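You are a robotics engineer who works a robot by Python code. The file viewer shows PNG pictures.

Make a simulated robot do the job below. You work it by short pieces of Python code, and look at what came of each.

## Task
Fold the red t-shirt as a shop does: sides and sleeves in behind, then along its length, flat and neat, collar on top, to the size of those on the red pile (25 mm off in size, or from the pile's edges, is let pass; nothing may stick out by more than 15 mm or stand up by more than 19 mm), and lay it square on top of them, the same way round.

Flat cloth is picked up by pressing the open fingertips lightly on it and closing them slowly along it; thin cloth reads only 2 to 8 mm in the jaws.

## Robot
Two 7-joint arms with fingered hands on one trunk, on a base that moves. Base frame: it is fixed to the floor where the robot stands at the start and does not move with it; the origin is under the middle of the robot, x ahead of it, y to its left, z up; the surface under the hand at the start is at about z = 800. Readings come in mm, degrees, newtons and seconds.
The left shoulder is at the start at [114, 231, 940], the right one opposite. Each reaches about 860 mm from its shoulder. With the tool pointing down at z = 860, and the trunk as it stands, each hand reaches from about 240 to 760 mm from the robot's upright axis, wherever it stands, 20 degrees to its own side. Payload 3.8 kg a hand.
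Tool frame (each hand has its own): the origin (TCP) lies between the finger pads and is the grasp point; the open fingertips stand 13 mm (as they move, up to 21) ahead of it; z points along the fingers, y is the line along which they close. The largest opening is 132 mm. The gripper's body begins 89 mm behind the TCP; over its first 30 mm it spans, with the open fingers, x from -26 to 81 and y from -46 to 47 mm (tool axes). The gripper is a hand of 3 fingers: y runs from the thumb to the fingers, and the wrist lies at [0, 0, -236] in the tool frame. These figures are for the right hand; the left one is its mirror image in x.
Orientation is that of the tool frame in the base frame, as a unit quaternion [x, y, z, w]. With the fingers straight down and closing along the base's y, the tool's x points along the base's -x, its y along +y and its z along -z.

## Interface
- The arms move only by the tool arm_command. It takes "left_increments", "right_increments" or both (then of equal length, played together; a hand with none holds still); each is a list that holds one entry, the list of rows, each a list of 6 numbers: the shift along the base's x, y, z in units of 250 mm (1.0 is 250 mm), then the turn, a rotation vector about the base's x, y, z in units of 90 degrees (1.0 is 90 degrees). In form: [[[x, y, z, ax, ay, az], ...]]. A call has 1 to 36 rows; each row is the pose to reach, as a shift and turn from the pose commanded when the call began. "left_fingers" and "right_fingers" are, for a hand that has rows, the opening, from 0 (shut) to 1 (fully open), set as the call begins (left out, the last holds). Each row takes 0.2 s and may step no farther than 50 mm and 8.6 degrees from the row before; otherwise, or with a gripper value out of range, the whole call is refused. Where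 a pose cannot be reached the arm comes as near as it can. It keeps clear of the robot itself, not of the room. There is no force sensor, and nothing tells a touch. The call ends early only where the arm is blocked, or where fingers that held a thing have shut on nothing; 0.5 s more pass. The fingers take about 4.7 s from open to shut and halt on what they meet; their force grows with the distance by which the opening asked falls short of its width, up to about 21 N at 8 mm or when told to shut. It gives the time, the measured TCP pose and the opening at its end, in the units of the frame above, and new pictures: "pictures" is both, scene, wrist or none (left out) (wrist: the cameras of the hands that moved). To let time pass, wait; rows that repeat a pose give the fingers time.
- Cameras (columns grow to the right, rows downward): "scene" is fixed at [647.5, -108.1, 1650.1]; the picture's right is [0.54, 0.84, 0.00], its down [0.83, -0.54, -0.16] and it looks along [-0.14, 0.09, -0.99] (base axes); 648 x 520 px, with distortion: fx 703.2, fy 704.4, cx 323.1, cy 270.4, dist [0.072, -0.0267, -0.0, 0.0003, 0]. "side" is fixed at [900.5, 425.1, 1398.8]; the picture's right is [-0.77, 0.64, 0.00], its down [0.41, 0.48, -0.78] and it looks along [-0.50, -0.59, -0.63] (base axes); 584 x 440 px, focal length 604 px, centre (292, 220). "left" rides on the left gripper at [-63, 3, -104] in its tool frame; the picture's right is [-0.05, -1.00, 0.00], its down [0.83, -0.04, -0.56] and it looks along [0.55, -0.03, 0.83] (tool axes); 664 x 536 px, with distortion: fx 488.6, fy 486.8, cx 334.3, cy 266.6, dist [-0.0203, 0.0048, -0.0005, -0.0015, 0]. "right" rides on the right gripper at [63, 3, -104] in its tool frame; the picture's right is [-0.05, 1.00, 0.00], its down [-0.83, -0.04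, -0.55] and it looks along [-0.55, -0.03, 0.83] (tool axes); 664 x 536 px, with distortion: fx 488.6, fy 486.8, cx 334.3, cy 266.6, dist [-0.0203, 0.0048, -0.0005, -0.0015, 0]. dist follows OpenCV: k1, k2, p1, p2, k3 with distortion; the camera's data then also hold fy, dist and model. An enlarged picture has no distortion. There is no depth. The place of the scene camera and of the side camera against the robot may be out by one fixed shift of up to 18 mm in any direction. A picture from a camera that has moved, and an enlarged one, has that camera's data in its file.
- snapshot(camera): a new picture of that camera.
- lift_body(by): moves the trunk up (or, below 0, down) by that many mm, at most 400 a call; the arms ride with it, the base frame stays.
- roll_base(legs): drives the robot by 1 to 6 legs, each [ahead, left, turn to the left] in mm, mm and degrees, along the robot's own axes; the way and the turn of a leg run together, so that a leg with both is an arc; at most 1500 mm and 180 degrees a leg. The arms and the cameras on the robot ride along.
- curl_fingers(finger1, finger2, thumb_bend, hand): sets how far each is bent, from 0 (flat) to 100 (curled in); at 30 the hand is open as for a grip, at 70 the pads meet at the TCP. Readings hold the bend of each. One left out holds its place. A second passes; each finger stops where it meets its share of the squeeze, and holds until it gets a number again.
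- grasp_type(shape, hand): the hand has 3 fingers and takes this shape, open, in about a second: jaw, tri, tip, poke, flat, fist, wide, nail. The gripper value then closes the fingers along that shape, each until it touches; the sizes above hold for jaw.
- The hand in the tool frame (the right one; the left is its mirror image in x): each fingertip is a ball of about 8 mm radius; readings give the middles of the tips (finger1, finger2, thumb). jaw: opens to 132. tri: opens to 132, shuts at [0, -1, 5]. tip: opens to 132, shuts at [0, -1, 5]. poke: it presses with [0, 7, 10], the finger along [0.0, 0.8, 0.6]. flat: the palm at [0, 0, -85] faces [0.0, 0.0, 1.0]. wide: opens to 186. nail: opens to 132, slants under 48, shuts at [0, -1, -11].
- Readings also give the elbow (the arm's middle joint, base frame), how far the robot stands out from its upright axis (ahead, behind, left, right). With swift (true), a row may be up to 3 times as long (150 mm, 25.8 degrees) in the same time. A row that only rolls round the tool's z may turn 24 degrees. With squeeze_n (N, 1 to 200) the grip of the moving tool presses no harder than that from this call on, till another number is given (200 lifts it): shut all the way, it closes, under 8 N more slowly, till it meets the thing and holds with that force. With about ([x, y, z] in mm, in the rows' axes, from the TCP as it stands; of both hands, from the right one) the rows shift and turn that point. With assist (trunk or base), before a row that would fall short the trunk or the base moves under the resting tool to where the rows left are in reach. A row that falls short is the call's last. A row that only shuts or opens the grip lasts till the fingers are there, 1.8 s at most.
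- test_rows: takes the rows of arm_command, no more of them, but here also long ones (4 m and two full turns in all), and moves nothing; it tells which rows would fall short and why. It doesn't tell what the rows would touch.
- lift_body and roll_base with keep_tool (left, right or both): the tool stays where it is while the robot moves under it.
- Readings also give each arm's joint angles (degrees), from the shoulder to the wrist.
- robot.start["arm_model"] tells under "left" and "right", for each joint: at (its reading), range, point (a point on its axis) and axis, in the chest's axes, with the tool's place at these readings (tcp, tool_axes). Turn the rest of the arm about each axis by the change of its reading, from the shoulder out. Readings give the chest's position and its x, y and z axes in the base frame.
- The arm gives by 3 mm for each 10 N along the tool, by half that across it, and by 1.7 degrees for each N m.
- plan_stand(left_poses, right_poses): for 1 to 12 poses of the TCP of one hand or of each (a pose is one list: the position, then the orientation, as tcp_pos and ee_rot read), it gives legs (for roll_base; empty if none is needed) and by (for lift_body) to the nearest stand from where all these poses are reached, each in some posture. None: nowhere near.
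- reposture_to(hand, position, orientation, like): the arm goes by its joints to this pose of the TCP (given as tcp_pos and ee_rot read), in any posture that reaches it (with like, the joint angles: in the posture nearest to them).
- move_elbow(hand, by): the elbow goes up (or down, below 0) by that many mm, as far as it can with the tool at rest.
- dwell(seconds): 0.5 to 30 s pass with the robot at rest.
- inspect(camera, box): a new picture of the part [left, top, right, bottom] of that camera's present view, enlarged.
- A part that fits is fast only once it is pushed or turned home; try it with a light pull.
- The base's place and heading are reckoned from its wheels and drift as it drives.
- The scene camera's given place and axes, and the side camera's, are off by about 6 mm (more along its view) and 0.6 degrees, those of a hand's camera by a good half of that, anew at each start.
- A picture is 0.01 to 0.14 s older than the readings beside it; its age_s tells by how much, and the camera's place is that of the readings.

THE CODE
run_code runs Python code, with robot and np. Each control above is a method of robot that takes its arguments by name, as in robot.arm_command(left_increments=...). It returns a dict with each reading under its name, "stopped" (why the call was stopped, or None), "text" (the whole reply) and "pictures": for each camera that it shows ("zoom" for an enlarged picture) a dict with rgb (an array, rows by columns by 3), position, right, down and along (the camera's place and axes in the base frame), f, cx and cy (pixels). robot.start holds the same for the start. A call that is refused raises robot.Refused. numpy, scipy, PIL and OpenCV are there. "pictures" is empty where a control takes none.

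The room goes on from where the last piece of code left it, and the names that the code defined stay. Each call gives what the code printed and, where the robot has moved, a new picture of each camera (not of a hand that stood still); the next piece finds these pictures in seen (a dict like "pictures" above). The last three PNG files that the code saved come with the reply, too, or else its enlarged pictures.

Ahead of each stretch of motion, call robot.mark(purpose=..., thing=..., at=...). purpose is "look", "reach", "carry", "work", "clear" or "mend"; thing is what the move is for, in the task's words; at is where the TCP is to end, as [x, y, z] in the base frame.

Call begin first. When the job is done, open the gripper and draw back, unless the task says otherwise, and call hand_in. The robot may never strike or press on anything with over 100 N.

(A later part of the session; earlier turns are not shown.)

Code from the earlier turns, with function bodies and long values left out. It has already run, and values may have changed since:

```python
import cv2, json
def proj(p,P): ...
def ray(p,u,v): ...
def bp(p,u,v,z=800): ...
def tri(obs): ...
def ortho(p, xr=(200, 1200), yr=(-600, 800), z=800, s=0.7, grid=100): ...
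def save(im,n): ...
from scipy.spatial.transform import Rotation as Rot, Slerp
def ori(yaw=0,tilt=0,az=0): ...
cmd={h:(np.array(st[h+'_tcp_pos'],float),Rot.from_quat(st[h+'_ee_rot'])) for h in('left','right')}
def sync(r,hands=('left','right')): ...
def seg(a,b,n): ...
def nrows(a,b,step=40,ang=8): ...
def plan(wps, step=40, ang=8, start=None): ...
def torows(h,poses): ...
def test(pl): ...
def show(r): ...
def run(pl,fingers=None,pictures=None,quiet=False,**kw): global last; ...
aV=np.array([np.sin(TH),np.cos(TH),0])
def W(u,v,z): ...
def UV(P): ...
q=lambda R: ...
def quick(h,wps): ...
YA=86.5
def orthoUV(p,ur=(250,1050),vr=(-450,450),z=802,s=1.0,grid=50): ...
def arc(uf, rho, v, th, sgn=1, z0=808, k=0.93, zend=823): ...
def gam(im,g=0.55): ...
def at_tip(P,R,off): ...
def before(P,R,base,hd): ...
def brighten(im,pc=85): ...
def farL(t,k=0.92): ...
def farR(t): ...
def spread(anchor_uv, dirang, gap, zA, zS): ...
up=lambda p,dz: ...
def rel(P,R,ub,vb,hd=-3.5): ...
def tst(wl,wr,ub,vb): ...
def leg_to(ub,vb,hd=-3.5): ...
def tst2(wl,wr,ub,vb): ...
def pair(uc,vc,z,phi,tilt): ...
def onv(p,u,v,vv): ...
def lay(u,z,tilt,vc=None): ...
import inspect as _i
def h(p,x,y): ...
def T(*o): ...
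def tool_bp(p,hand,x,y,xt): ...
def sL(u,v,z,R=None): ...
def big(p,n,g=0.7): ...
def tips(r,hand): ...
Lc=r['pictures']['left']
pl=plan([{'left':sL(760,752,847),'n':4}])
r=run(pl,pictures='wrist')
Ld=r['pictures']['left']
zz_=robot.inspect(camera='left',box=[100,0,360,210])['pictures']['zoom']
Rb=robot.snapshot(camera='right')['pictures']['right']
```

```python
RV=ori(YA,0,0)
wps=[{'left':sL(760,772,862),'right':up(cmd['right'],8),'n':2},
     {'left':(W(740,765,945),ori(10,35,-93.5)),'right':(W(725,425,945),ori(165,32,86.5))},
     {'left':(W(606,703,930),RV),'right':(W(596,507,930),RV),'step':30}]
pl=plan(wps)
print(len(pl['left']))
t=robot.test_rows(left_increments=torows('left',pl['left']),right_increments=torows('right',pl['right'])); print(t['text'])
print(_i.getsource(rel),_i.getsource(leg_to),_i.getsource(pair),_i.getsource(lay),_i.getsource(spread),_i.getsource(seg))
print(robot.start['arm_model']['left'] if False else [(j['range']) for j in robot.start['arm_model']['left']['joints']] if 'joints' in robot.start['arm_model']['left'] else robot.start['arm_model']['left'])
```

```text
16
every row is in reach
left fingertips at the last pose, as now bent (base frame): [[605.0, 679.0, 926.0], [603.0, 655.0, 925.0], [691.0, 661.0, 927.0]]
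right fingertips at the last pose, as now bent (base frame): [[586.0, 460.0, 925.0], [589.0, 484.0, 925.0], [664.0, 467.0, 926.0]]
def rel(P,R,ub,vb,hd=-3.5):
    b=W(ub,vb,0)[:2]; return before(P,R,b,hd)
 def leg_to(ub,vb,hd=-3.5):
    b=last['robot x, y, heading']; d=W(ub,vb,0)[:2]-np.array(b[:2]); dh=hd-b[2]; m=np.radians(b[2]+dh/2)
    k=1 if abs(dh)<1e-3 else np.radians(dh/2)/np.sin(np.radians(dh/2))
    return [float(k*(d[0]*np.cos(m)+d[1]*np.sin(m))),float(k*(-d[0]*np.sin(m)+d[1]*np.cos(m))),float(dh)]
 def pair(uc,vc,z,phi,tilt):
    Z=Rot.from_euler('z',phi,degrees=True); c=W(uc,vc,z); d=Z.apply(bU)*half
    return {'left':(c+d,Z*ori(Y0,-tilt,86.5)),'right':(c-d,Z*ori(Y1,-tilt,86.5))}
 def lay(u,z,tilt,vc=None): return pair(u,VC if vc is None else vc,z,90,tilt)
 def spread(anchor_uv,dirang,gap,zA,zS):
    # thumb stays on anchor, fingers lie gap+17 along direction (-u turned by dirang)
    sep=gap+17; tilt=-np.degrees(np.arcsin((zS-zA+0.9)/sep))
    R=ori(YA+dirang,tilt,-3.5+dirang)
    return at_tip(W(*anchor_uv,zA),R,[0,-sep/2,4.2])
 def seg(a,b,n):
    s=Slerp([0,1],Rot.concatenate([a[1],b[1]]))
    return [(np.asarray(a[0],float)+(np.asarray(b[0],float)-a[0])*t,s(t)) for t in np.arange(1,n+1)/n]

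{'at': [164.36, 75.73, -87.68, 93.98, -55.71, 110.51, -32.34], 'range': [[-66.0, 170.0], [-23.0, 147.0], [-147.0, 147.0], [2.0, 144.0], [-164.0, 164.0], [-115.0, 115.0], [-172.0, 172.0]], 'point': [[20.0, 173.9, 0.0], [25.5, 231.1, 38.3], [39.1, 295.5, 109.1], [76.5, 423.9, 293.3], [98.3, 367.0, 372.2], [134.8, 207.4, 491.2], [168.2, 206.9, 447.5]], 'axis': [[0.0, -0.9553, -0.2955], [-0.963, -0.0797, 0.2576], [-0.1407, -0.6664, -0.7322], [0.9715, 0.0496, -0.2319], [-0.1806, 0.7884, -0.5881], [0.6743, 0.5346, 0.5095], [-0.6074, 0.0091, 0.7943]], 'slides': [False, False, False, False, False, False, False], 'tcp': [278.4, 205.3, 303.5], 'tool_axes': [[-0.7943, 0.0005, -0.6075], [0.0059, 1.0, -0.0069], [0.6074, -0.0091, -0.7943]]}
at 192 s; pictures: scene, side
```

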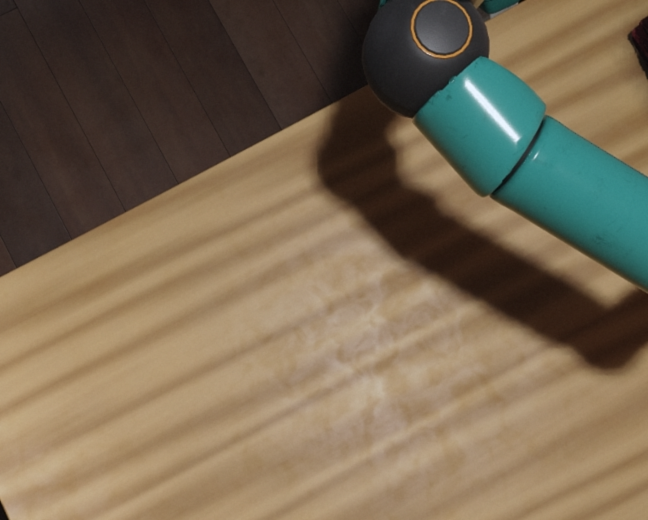

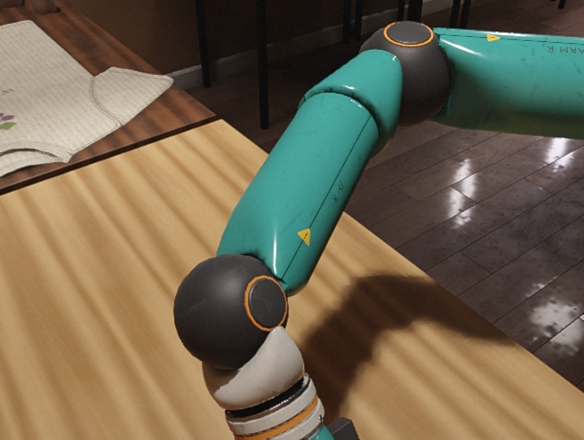

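```python
robot.mark(purpose='mend',thing='red t-shirt, taken by its crease to refold the flaps on the table',at=[float(x) for x in W(506,703,862)])
r=run(pl,fingers={'left':36/132,'right':36/132},pictures='wrist')
Le,Re=r['pictures']['left'],r['pictures']['right']
if not r['stopped']:
    r=robot.roll_base(legs=[leg_to(90,605)]); last=r; sync(r); show(r)
    Lf=robot.snapshot(camera='left')['pictures']['left']; Rf=robot.snapshot(camera='right')['pictures']['right']
    print(tips(r,'left'),tips(r,'right'))
    save(gam(np.vstack([np.hstack([Le['rgb'],Re['rgb']]),np.hstack([Lf['rgb'],Rf['rgb']])]),0.7),'a')
```

```text
t 195.4 stopped None
left [647.5, 664.7, 930.3] cmd [647.8 664.7 930. ] dR 0.2 gap 35.1 q [144.8, 51.2, -124.8, 117.1, -62.1, 51.5, 72.3] elb [561.9, 891.1, 1340.9]
right [625.7, 470.0, 930.5] cmd [625.8 469.7 930. ] dR 0.3 gap 35.9 q [118.0, 58.7, -90.3, 119.7, -79.3, 75.5, 83.8] elb [545.9, 190.0, 1235.9]
base [226.8, 592.3, -3.9] chest [250.3, 590.6, 1133.3]
t 197.2 stopped None
left [548.1, 673.3, 930.1] cmd [548.1 673.3 930.1] dR 0.0 gap 35.1 q [144.8, 51.3, -124.8, 117.1, -62.1, 51.4, 72.1] elb [461.0, 899.9, 1341.0]
right [527.7, 478.3, 929.9] cmd [527.7 478.3 929.9] dR 0.0 gap 36.3 q [118.0, 58.7, -90.3, 119.7, -79.3, 75.5, 83.6] elb [448.9, 198.0, 1235.9]
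base [131.5, 597.2, -3.2] chest [151.7, 596.2, 1133.2]
[array([479.9, 717. , 925.1]), array([480.6, 693.2, 924.9]), array([532.1, 705.5, 926.1])] [array([471. , 497.8, 925. ]), array([471.8, 522. , 924.5]), array([524.2, 509.6, 926.2])]
at 197 s; pictures: scene, right, left, side, a.png
```

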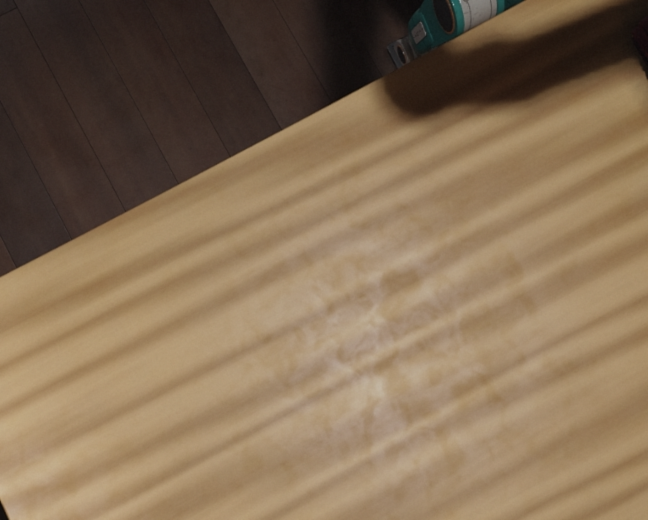

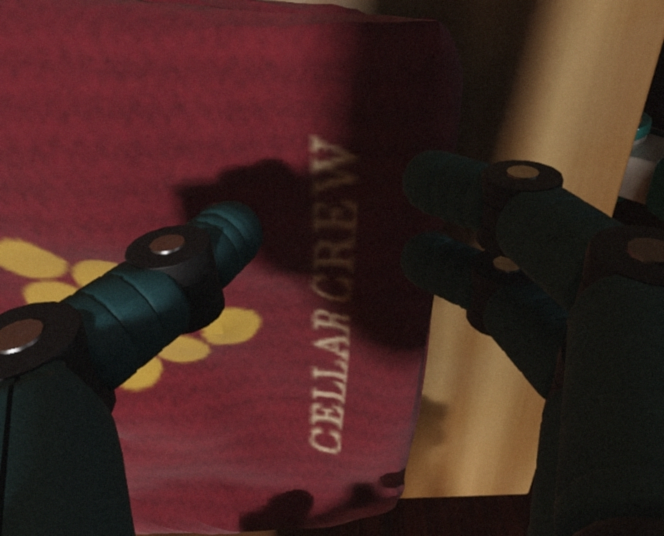

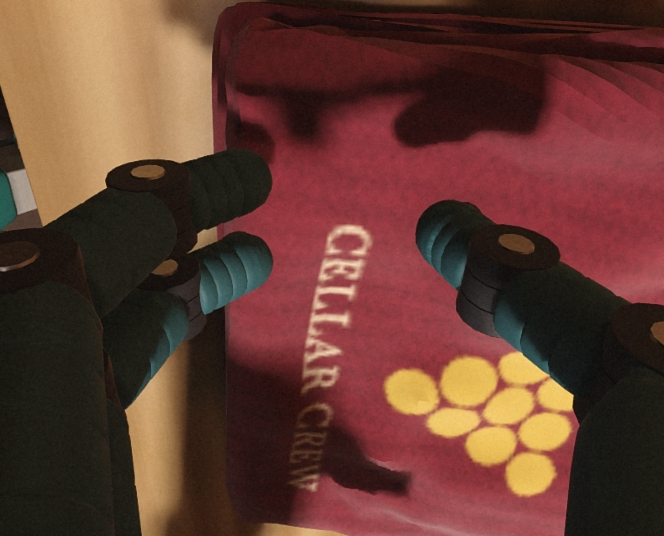

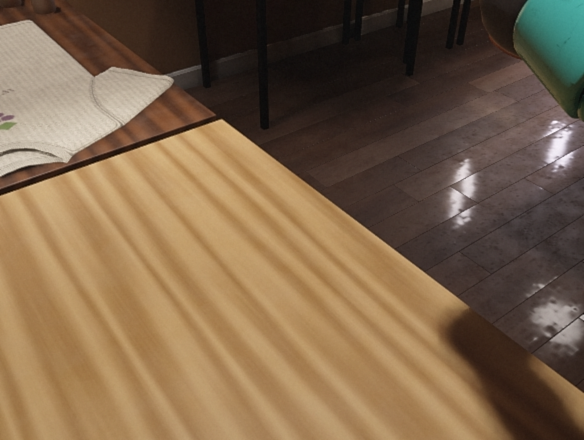

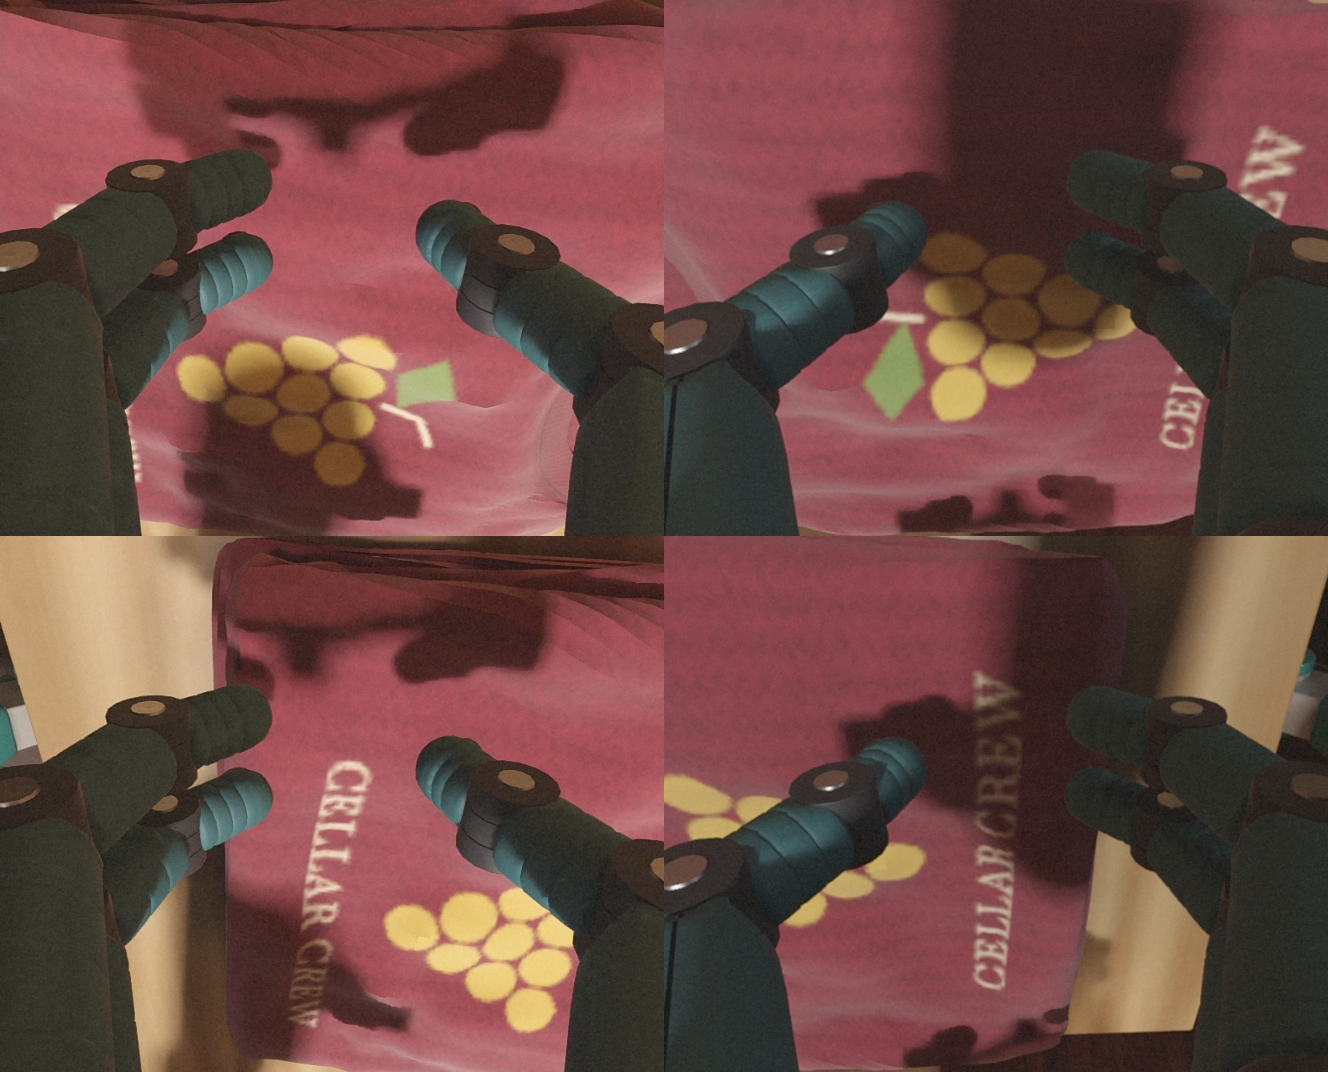

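```python
print('L crease',[UV(bp(Lf,x,y,858)) for x,y in [(226,110),(226,350),(228,450)]],'pile',[UV(bp(Lf,x,y,830)) for x,y in [(213,60),(214,130)]])
print('R crease',[UV(bp(Rf,x,y,858)) for x,y in [(460,100),(433,300),(420,420)]])
def two(uL,uR,z,tilt,vL=705,vR=507,zR=None):
    R=ori(YA,tilt,-3.5)
    return {'left':(W(uL,vL,z),R),'right':(W(uR,vR,z if zR is None else zR),R)}
def test(pl):
    n=len(next(iter(pl.values())))
    a={h_+'_increments':torows(h_,pl[h_] if n<=36 else pl[h_][::-1][::2][::-1]) for h_ in pl}
    t=robot.test_rows(**a); print(n,t['text'].split('\n')[0] if 'every row' in t['text'] else t['text'])
dn=[two(503,492,885,0),dict(two(503,492,861,0),step=8)]
lift=[dict(two(520,512,900,3),step=20),two(620,615,1020,12),two(720,720,1160,25),two(735,735,1230,30)]
test(plan(dn+lift))
```

```text
L crease [array([467.9, 716.7, 858. ]), array([460.6, 600. , 858. ]), array([456.8, 520.6, 858. ])] pile [array([458.3, 727.6, 830. ]), array([456.6, 699.6, 830. ])]
R crease [array([452.8, 493. , 858. ]), array([456.5, 581.3, 858. ]), array([458. , 663.8, 858. ])]
19 every row is in reach
at 197 s; pictures: scene, side
```

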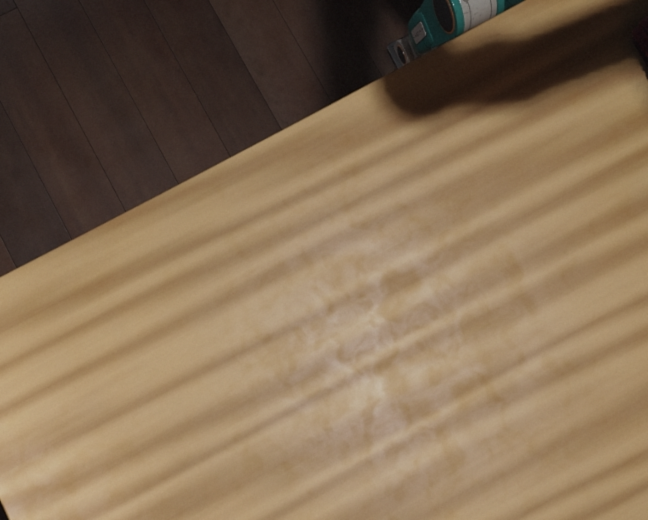

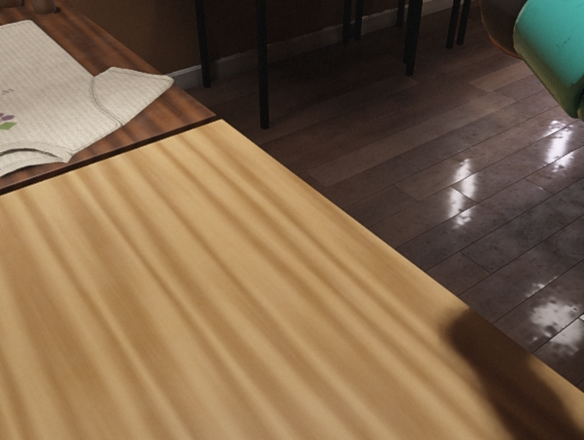

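```python
dn=[two(499,486,885,0),dict(two(499,486,862,0),step=8)]
r=run(plan(dn),pictures='wrist')
print(tips(r,'left'),tips(r,'right'))
save(gam(np.hstack([r['pictures']['left']['rgb'],r['pictures']['right']['rgb']]),0.6),'a')
```

```text
t 198.7 stopped None
left [540.1, 672.9, 862.7] cmd [541.1 673.2 862. ] dR 0.2 gap 35.5 q [138.6, 45.8, -128.7, 118.0, -71.5, 42.7, 79.3] elb [484.9, 876.9, 1311.0]
right [515.5, 476.6, 862.5] cmd [516.  476.4 862. ] dR 0.3 gap 36.3 q [110.9, 56.2, -94.1, 121.3, -88.8, 70.5, 87.7] elb [460.0, 199.1, 1197.0]
base [131.3, 597.2, -3.2] chest [150.6, 596.3, 1133.4]
[array([472. , 716.3, 857.6]), array([472.5, 692.5, 857.4]), array([524.1, 704.4, 858.8])] [array([458.9, 495.4, 857.9]), array([459.7, 519.6, 857.3]), array([512.1, 507.2, 858.5])]
at 199 s; pictures: scene, right, left, side, a.png
```

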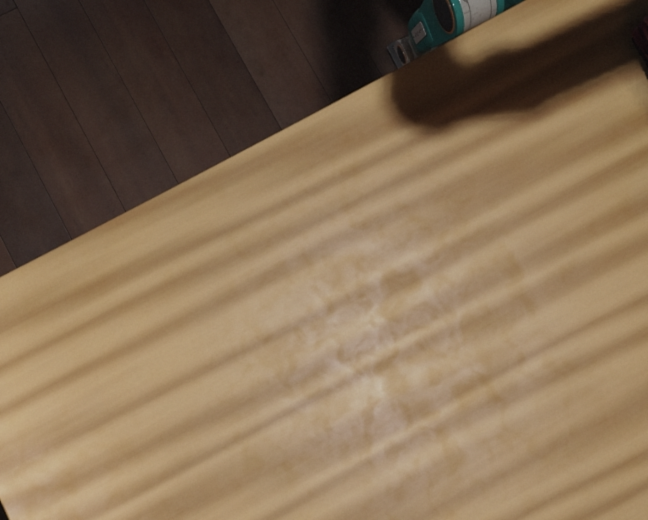

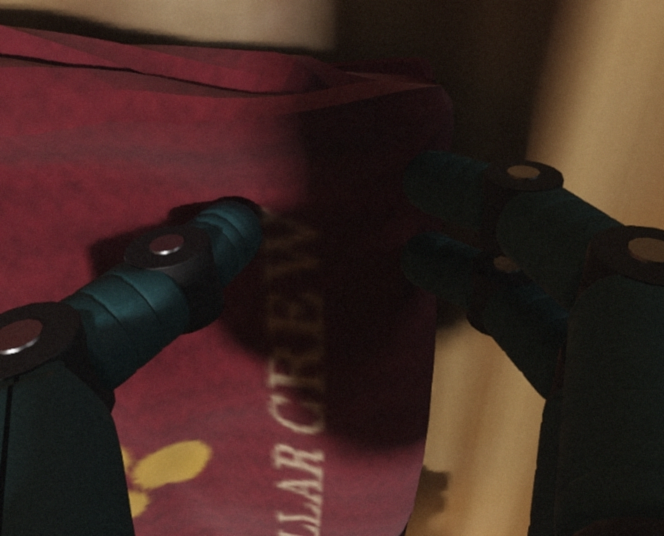

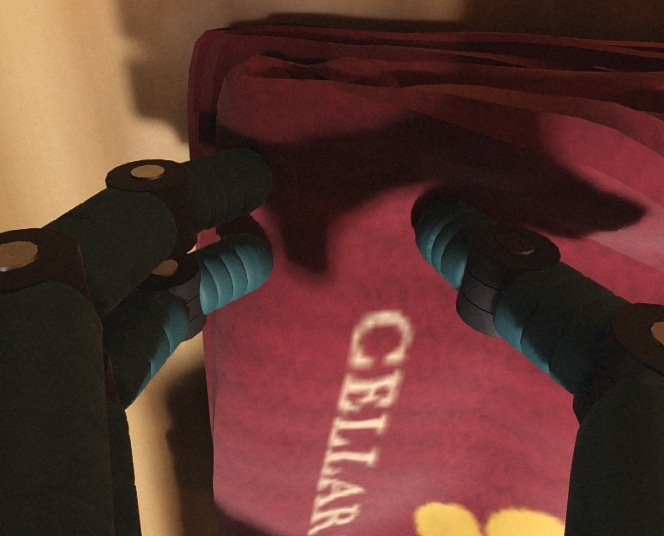

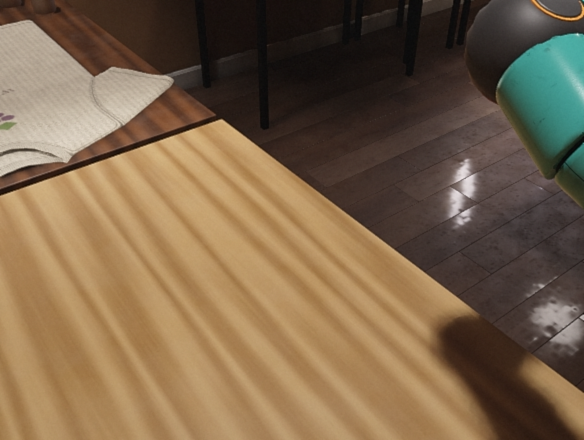

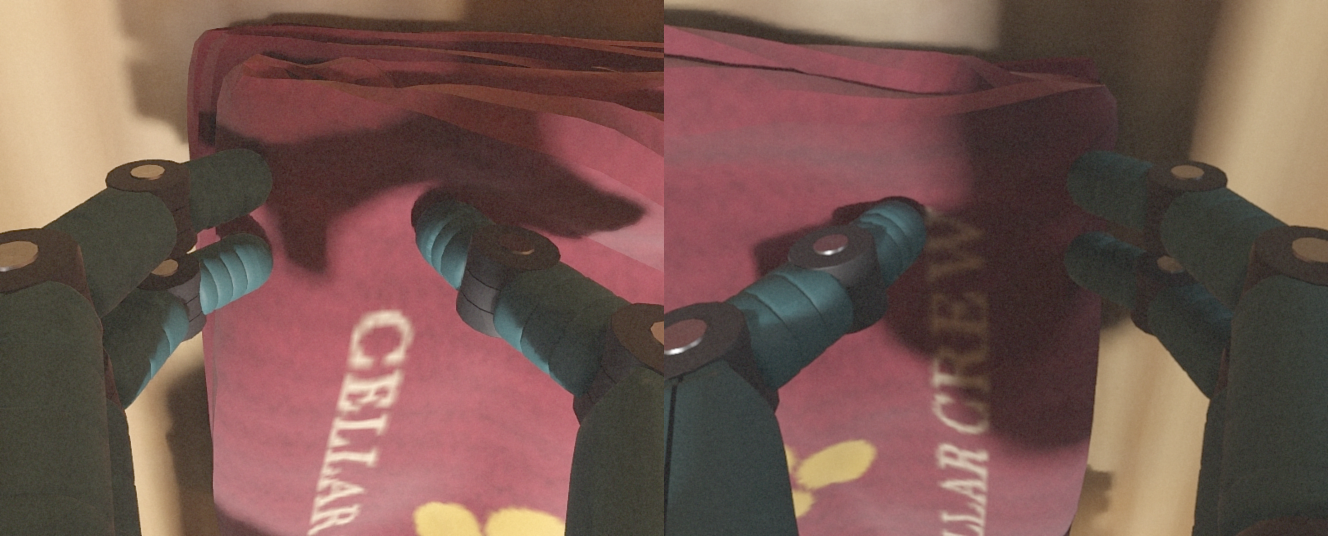

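```python
pl=plan([dict(two(499,486,860.5,0,zR=859.5),n=1),dict(two(499,486,860.5,0,zR=859.5),n=3),dict(two(499,486,864,0),n=3),dict(two(499,486,865,0),n=1)])
r=run(pl,fingers={'left':0,'right':0})
if not r['stopped']:
    r=run(plan([dict(two(510,498,900,3),step=13)]),pictures='wrist')
    print(r['left_fingertips'],r['right_fingertips'])
    save(gam(np.hstack([r['pictures']['left']['rgb'],r['pictures']['right']['rgb']]),0.6),'a')
```

```text
t 202.2 stopped None
left [539.7, 672.9, 865.3] cmd [541.1 673.2 865. ] dR 0.2 gap 0.0 q [138.8, 46.0, -128.4, 118.1, -71.2, 43.1, 79.0] elb [483.9, 878.0, 1312.9]
right [515.1, 476.5, 866.0] cmd [516.  476.4 865. ] dR 0.4 gap 0.0 q [111.1, 56.4, -93.8, 121.5, -88.4, 70.8, 87.6] elb [458.8, 199.0, 1199.1]
base [131.3, 597.2, -3.2] chest [150.6, 596.2, 1133.3]
t 203.4 stopped None
left [551.2, 672.4, 899.6] cmd [552.1 672.6 900. ] dR 0.2 gap 0.0 q [142.3, 49.1, -126.5, 118.9, -70.6, 46.4, 78.5] elb [471.1, 890.9, 1330.1]
right [527.4, 475.7, 899.4] cmd [528.  475.7 900. ] dR 0.2 gap 0.0 q [115.2, 58.0, -92.5, 122.1, -86.7, 72.7, 87.9] elb [453.0, 197.0, 1221.0]
base [131.2, 597.2, -3.2] chest [150.6, 596.1, 1133.2]
[[-12.5, 3.7, 5.6], [11.8, 3.7, 5.6], [-0.2, -9.9, 4.6]] [[12.0, 5.1, 7.0], [-12.4, 5.7, 5.3], [-0.3, -8.3, 5.4]]
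at 204 s; pictures: scene, right, left, side, a.png
```

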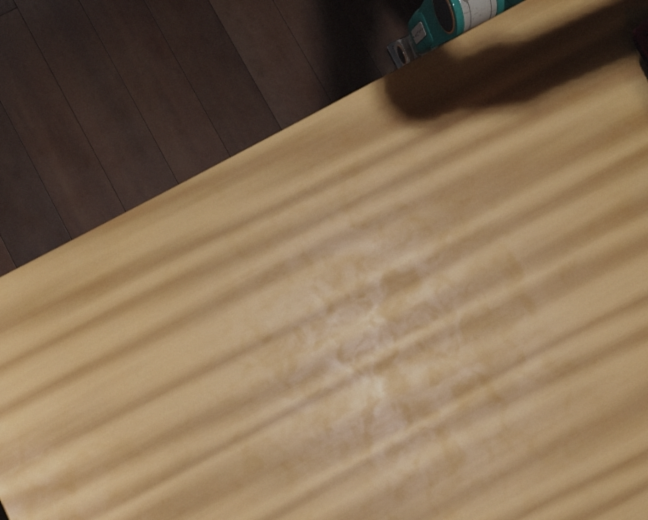

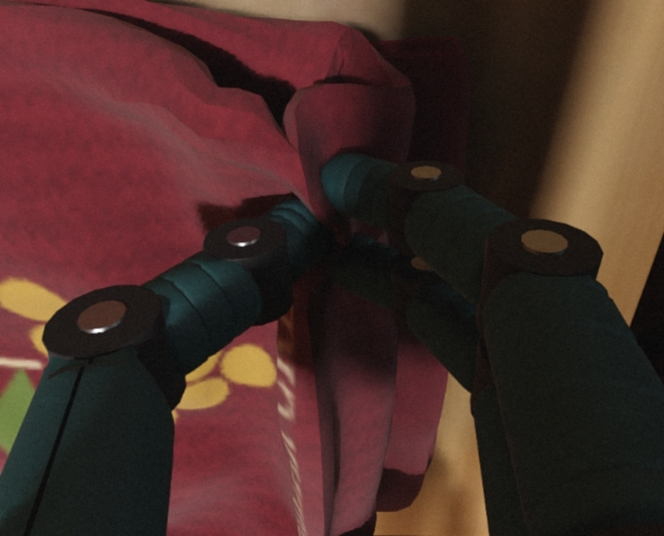

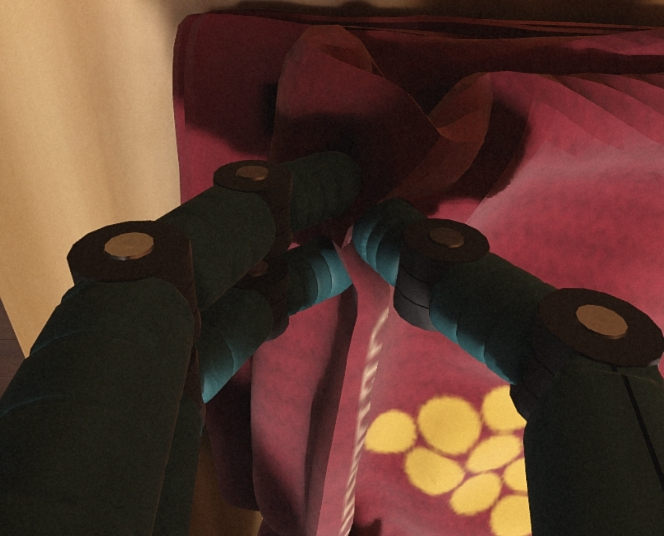

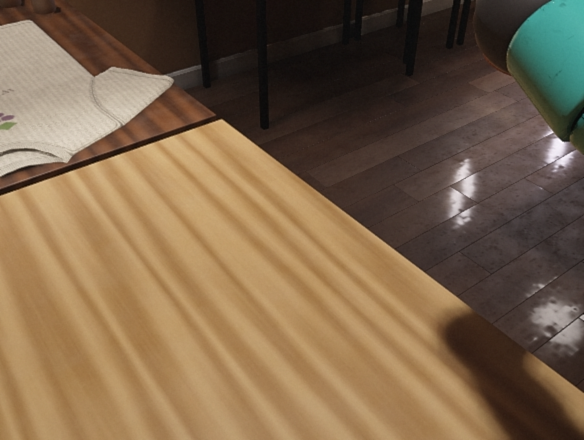

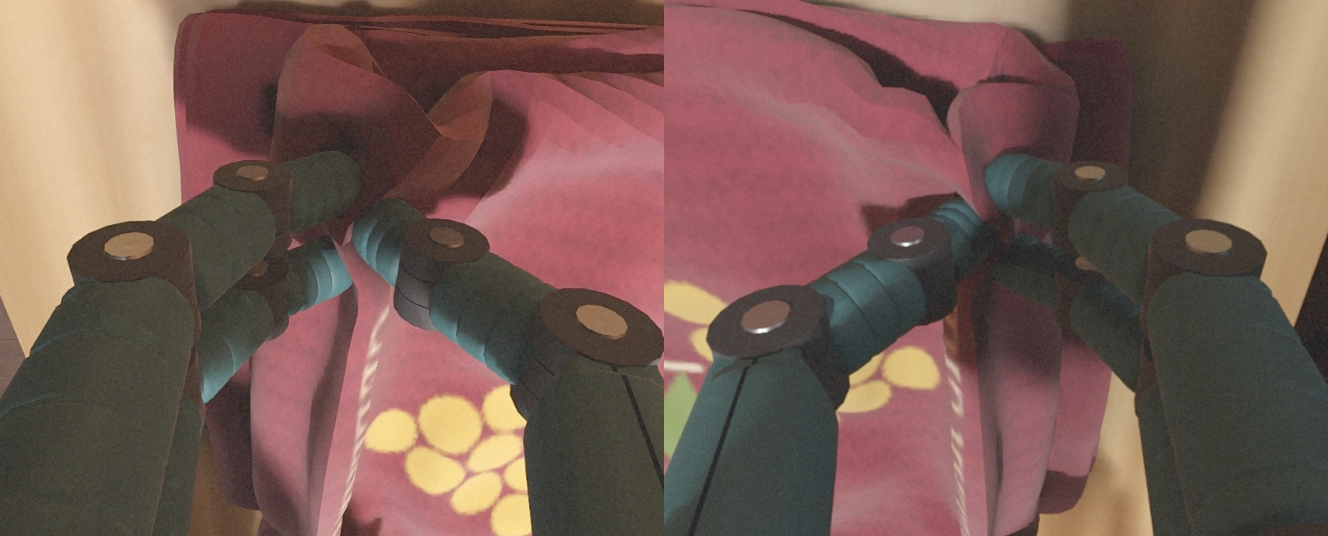

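```python
print(last['clock'],UV(last['left_tcp_pos']),UV(last['right_tcp_pos']),last['left_finger_gap'],last['right_finger_gap'])
lift=[two(610,602,1020,12),two(705,702,1160,25),two(730,730,1260,32)]
pl=plan(lift,step=35)
a={h_+'_increments':torows(h_,pl[h_]) for h_ in pl}
t=robot.test_rows(**a); print(t['text'])
if 'every row is in reach' in t['text']:
    robot.mark(purpose='mend',thing='red t-shirt, carried back to the table to refold its flaps',at=[float(x) for x in W(730,705,1260)])
    r=run(pl,pictures='wrist')
    print(r['left_fingertips'],r['right_fingertips'])
    Lg,Rg=r['pictures']['left'],r['pictures']['right']
    save(gam(np.hstack([Lg['rgb'],Rg['rgb']]),0.6),'a')
```

```text
203.4 [509.1 704.8 899.6] [497.4 507.  899.4] 0.0 0.0
every row is in reach
left fingertips at the last pose, as now bent (base frame): [[772.0, 671.0, 1253.0], [770.0, 647.0, 1254.0], [782.0, 658.0, 1261.0]]
right fingertips at the last pose, as now bent (base frame): [[758.0, 449.0, 1252.0], [758.0, 473.0, 1252.0], [769.0, 461.0, 1260.0]]
t 210.8 stopped None
left [771.5, 659.6, 1259.6] cmd [ 771.7  659.1 1260. ] dR 0.2 gap 0.0 q [155.9, 45.4, -114.0, 63.4, -61.7, 74.7, 42.1] elb [424.9, 857.0, 1393.0]
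right [759.0, 461.5, 1259.7] cmd [ 759.6  461.5 1260. ] dR 0.2 gap 0.0 q [141.2, 47.8, -83.3, 63.9, -84.6, 89.3, 47.1] elb [431.9, 282.8, 1343.1]
base [131.3, 597.2, -3.2] chest [150.9, 596.2, 1133.9]
[[-12.5, 3.7, 5.6], [12.4, 3.8, 4.6], [-0.2, -9.9, 4.6]] [[12.0, 5.1, 7.0], [-11.6, 4.8, 5.1], [-0.3, -8.3, 5.4]]
at 211 s; pictures: scene, right, left, side, a.png
```

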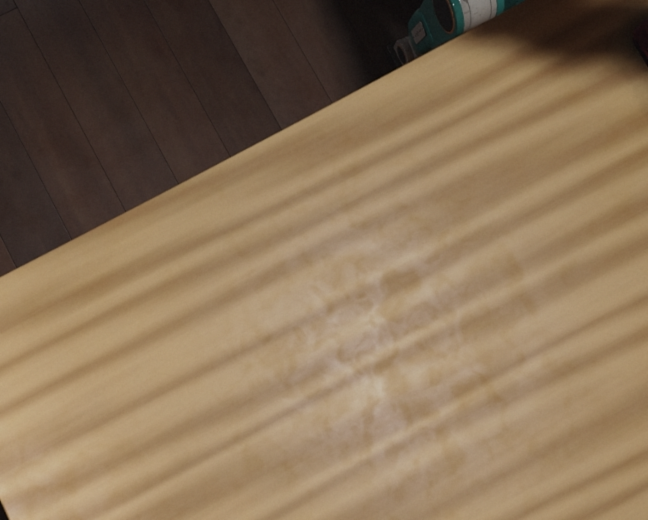

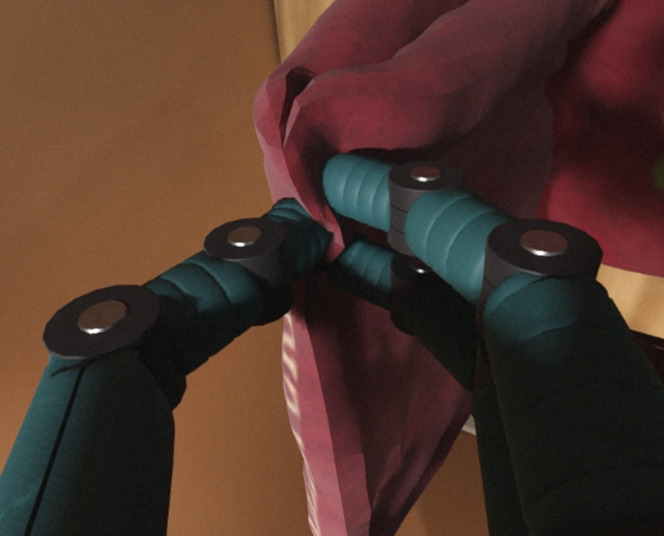

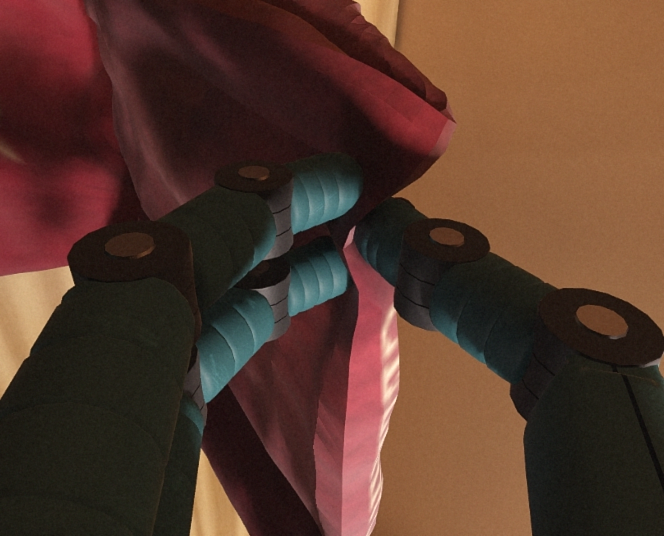

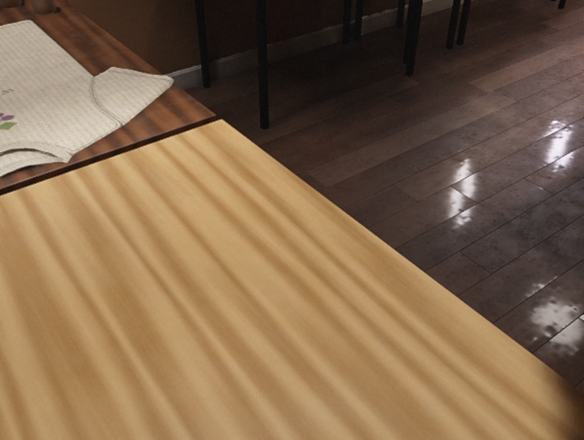

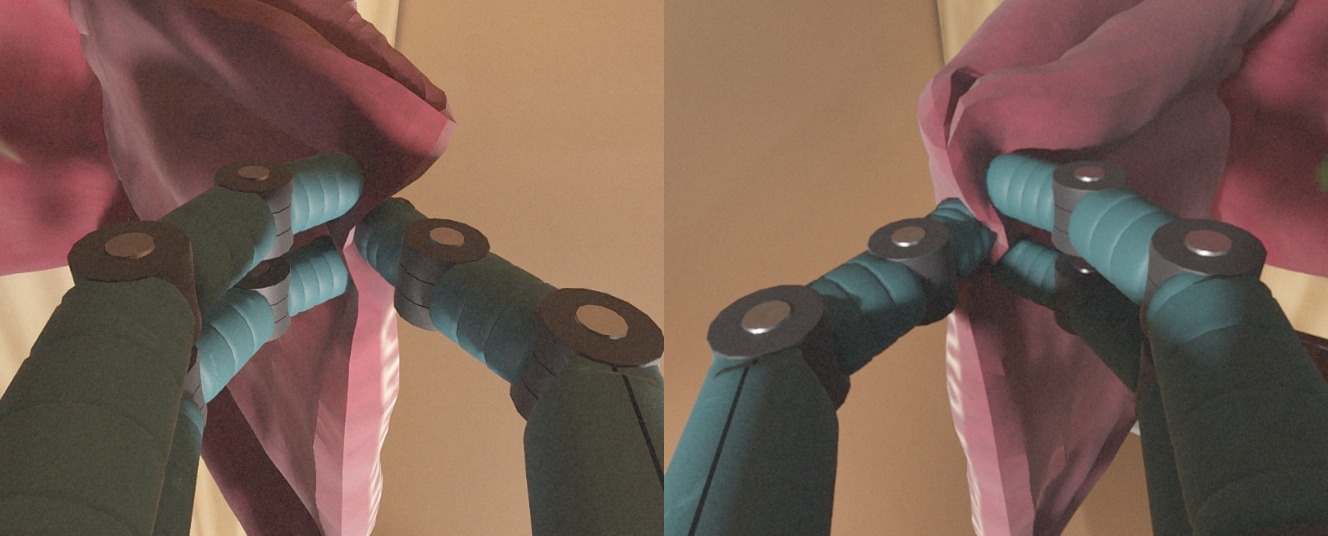

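```python
r=robot.roll_base(legs=[leg_to(0,150)]); last=r; sync(r); show(r)
print(UV(r['left_tcp_pos']),UV(r['right_tcp_pos']))
D6=robot.snapshot(camera='side')['pictures']['side']; S6=r['pictures']['scene']
save(cv2.resize(gam(D6['rgb'],0.7),None,fx=2,fy=2,interpolation=cv2.INTER_CUBIC),'a')
```

```text
t 218.1 stopped None
left [645.6, 204.4, 1260.1] cmd [ 645.6  204.4 1260.1] dR 0.0 gap 0.0 q [155.9, 45.4, -114.0, 63.5, -61.8, 74.7, 42.2] elb [302.0, 405.2, 1393.1]
right [631.8, 6.8, 1260.3] cmd [ 631.8    6.8 1260.3] dR 0.0 gap 0.0 q [141.2, 47.8, -83.3, 63.8, -84.6, 89.3, 47.1] elb [303.0, -168.8, 1343.0]
base [5.1, 148.1, -3.9] chest [24.5, 146.9, 1133.9]
[ 631.9  243.4 1260.1] [ 630.2   45.4 1260.3]
at 219 s; pictures: scene, right, left, side, a.png
```

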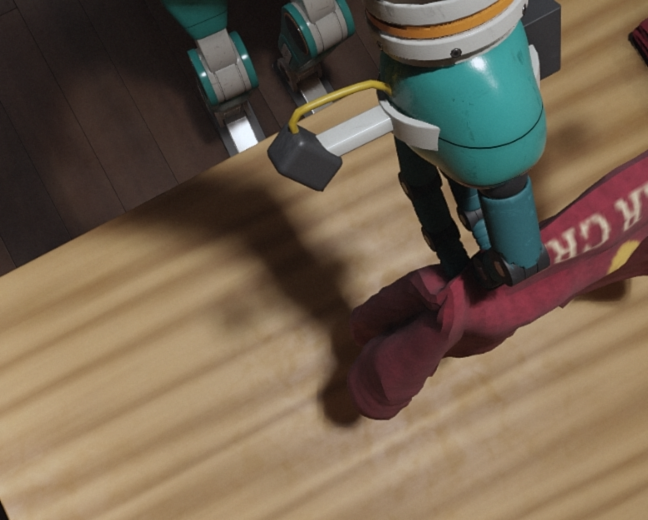

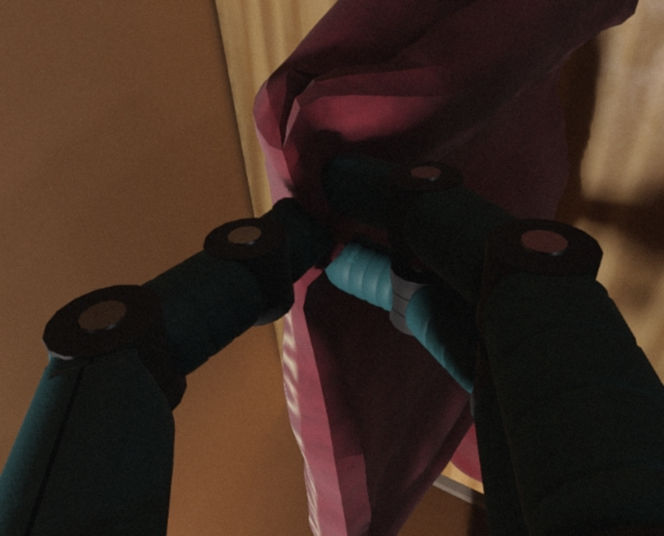

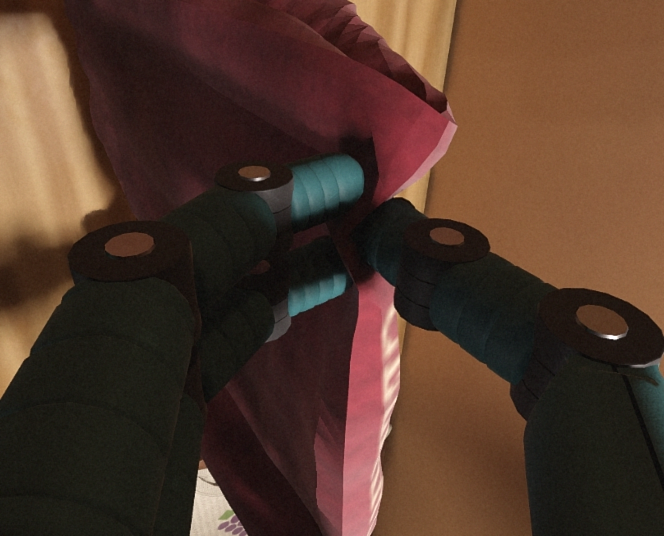

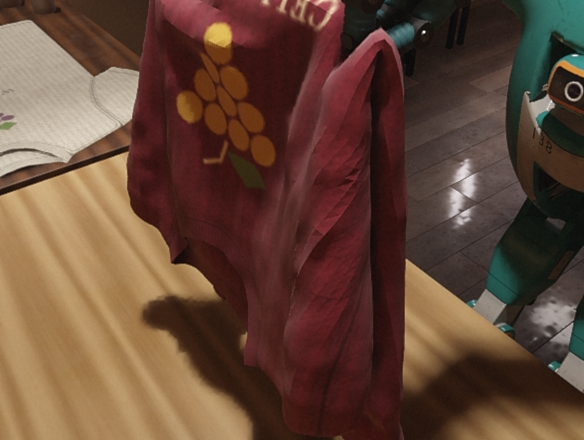

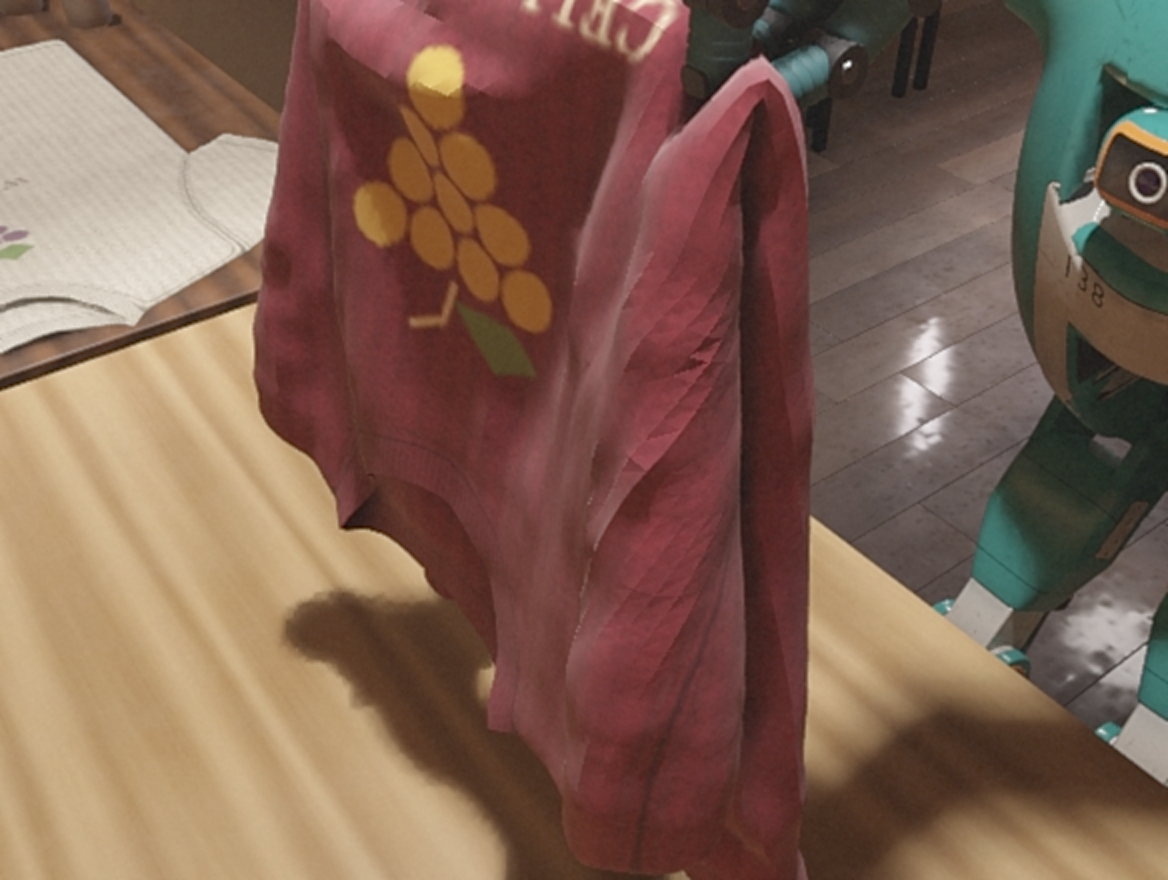

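```python
HW=99
def pr(uc,vc,z,phi,tilt,tw=0,hw=None):
    # phi=0: side by side as now; phi=-90: left far, right near. tilt: toward the laying direction
    Z=Rot.from_euler('z',phi,degrees=True); c=W(uc,vc,z); d=Z.apply(aV)*(hw or HW)
    return {'left':(c+d,Z*ori(YA,tilt,-3.5)),'right':(c-d,Z*ori(YA+tw,tilt,-3.5))}
def asif(wps,ub,vb,hd=-3.5):
    return [{k:(rel(v[0],v[1],ub,vb,hd) if k in('left','right') else v) for k,v in w.items()} for w in wps]
def tl(wps):
    # long rows test
    a={h_+'_increments':torows(h_,[w[h_] for w in wps]) for h_ in('left','right') if h_ in wps[0]}
    t=robot.test_rows(**a); return t['text'].split('fingertips at')[0][:700]
for tw in (0,20,35):
    wps=[pr(600,200,1250,-30,28,tw/3),pr(575,290,1235,-60,22,tw*2/3),pr(560,360,1210,-90,15,tw),pr(560,320,1120,-90,15,tw),pr(560,150,965,-90,18,tw),pr(560,-20,822,-90,25,tw)]
    print('tw',tw,'here:',tl(wps))
    for b in [(80,150,-3.5),(80,250,-20)]:
        print('  ',b,tl(asif(wps,*b)))
```

```text
tw 0 here: left hand would fall short: row 2, 3, 4, 5, 6 (row 2: the arm is stretched; short by 9.0 mm and 5.0 degrees; no clear posture reaches the last pose from here; it does with the base 100.0 mm ahead and 0.0 to the left and the trunk moved by -150.0; with assist the robot looks for a place from which the rows are in reach)
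right hand would fall short: row 2, 3, 4, 5 (row 2: joint 6 at its end (1 is at the shoulder); short by 18.0 mm and 4.0 degrees; another posture of the arm reaches the last pose; with assist the robot looks for a place from which the rows are in reach)
left 
   (80, 150, -3.5) right hand would fall short: row 3 (row 3: joint 1, 3, 6 at its end (1 is at the shoulder); short by 63.0 mm and 16.0 degrees; another posture of the arm reaches the last pose; with assist the robot looks for a place from which the rows are in reach)
left 
   (80, 250, -20) right hand would fall short: row 3 (row 3: joint 1, 6 at its end (1 is at the shoulder); short by 20.0 mm and 5.0 degrees; another posture of the arm reaches the last pose; with assist the robot looks for a place from which the rows are in reach)
left 
tw 20 here: left hand would fall short: row 2, 3, 4, 6 (row 2: the arm is stretched; short by 9.0 mm and 5.0 degrees; no clear posture reaches the last pose from here; it does with the base 100.0 mm ahead and 0.0 to the left and the trunk moved by -150.0; with assist the robot looks for a place from which the rows are in reach)
right hand would fall short: row 2, 3, 4, 5 (row 2: joint 6 at its end (1 is at the shoulder); short by 18.0 mm and 3.0 degrees; another posture of the arm reaches the last pose; with assist the robot looks for a place from which the rows are in reach)
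left 
   (80, 150, -3.5) right hand would fall short: row 3 (row 3: joint 1, 3, 6 at its end (1 is at the shoulder); short by 63.0 mm and 12.0 degrees; another posture of the arm reaches the last pose; with assist the robot looks for a place from which the rows are in reach)
left 
   (80, 250, -20) right hand would fall short: row 3 (row 3: joint 1, 6 at its end (1 is at the shoulder); short by 18.0 mm and 4.0 degrees; another posture of the arm reaches the last pose; with assist the robot looks for a place from which the rows are in reach)
left 
tw 35 here: left hand would fall short: row 2, 3, 4, 6 (row 2: the arm is stretched; short by 9.0 mm and 5.0 degrees; no clear posture reaches the last pose from here; it does with the base 100.0 mm ahead and 0.0 to the left and the trunk moved by -150.0; with assist the robot looks for a place from which the rows are in reach)
right hand would fall short: row 2, 3, 4, 5 (row 2: joint 6 at its end (1 is at the shoulder); short by 18.0 mm and 3.0 degrees; another posture of the arm reaches the last pose; with assist the robot looks for a place from which the rows are in reach)
left 
   (80, 150, -3.5) right hand would fall short: row 3 (row 3: joint 6 at its end (1 is at the shoulder); short by 68.0 mm and 11.0 degrees; another posture of the arm reaches the last pose; with assist the robot looks for a place from which the rows are in reach)
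left 
   (80, 250, -20) right hand would fall short: row 3 (row 3: joint 1, 6 at its end (1 is at the shoulder); short by 16.0 mm and 3.0 degrees; another posture of the arm reaches the last pose; with assist the robot looks for a place from which the rows are in reach)
left
at 219 s; pictures: scene, side
```

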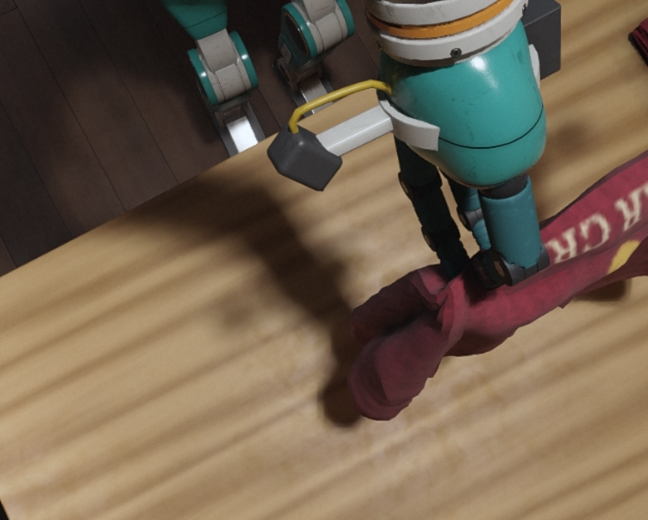

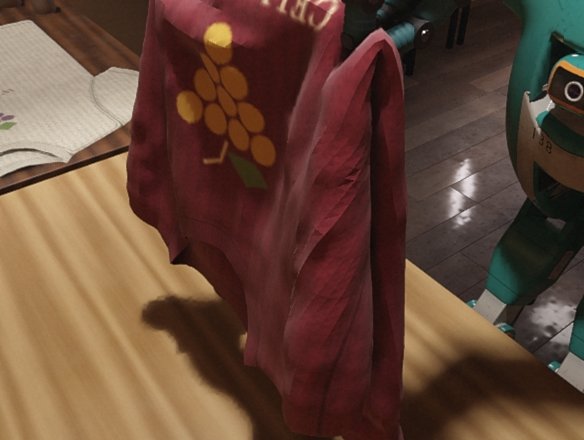

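```python
def pr2(uc,vc,z,phi,tilt,lean=0,tw=0,leanR=None,hw=None):
    o=pr(uc,vc,z,phi,tilt,tw,hw)
    for k in o:
        l=lean if (k=='left' or leanR is None) else leanR
        o[k]=(o[k][0],Rot.from_rotvec(-aV*np.radians(l))*o[k][1])
    return o
print(pr2(560,300,1200,-90,0,20)['left'][1].apply([0,0,1]))
def short(s): return 'OK' if 'every row' in s else ' | '.join(l[:150] for l in s.split('\n') if 'short' in l)
for uc,v0,tw,ln in [(545,330,20,25),(545,300,20,25),(545,330,0,25),(530,330,20,30),(545,330,20,35)]:
    wps=[pr2(600,180,1245,-30,22,10,tw/3),pr2(570,v0-70,1220,-60,12,ln*.8,tw*2/3),pr2(uc,v0,1195,-90,5,ln,tw),pr2(uc,v0-35,1115,-90,8,ln*.8,tw),pr2(uc,v0-200,965,-90,15,ln*.6,tw),pr2(uc,v0-370,822,-90,25,ln*.6,tw,0)]
    print(uc,v0,tw,ln,'here:',short(tl(wps)))
    print('     u60:',short(tl(asif(wps,60,150))))
```

```text
[ 0.34138221 -0.02087983 -0.93969262]
545 330 20 25 here: left hand would fall short: row 6 (row 6: the arm is stretched; short by 10.0 mm and 0.0 degrees; the last pose is in reach with the trunk moved by -5
     u60: OK
545 300 20 25 here: left hand would fall short: row 6 (row 6: the arm is stretched; short by 45.0 mm and 2.0 degrees; the last pose is in reach with the trunk moved by -5
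     u60: OK
545 330 0 25 here: left hand would fall short: row 6 (row 6: the arm is stretched; short by 10.0 mm and 0.0 degrees; the last pose is in reach with the trunk moved by -5
     u60: right hand would fall short: row 5, 6 (row 5: joint 1, 7 at its end (1 is at the shoulder); short by 168.0 mm and 7.0 degrees; another posture of the 
530 330 20 30 here: OK
     u60: OK
545 330 20 35 here: OK
     u60: OK
at 219 s; pictures: scene, side
```

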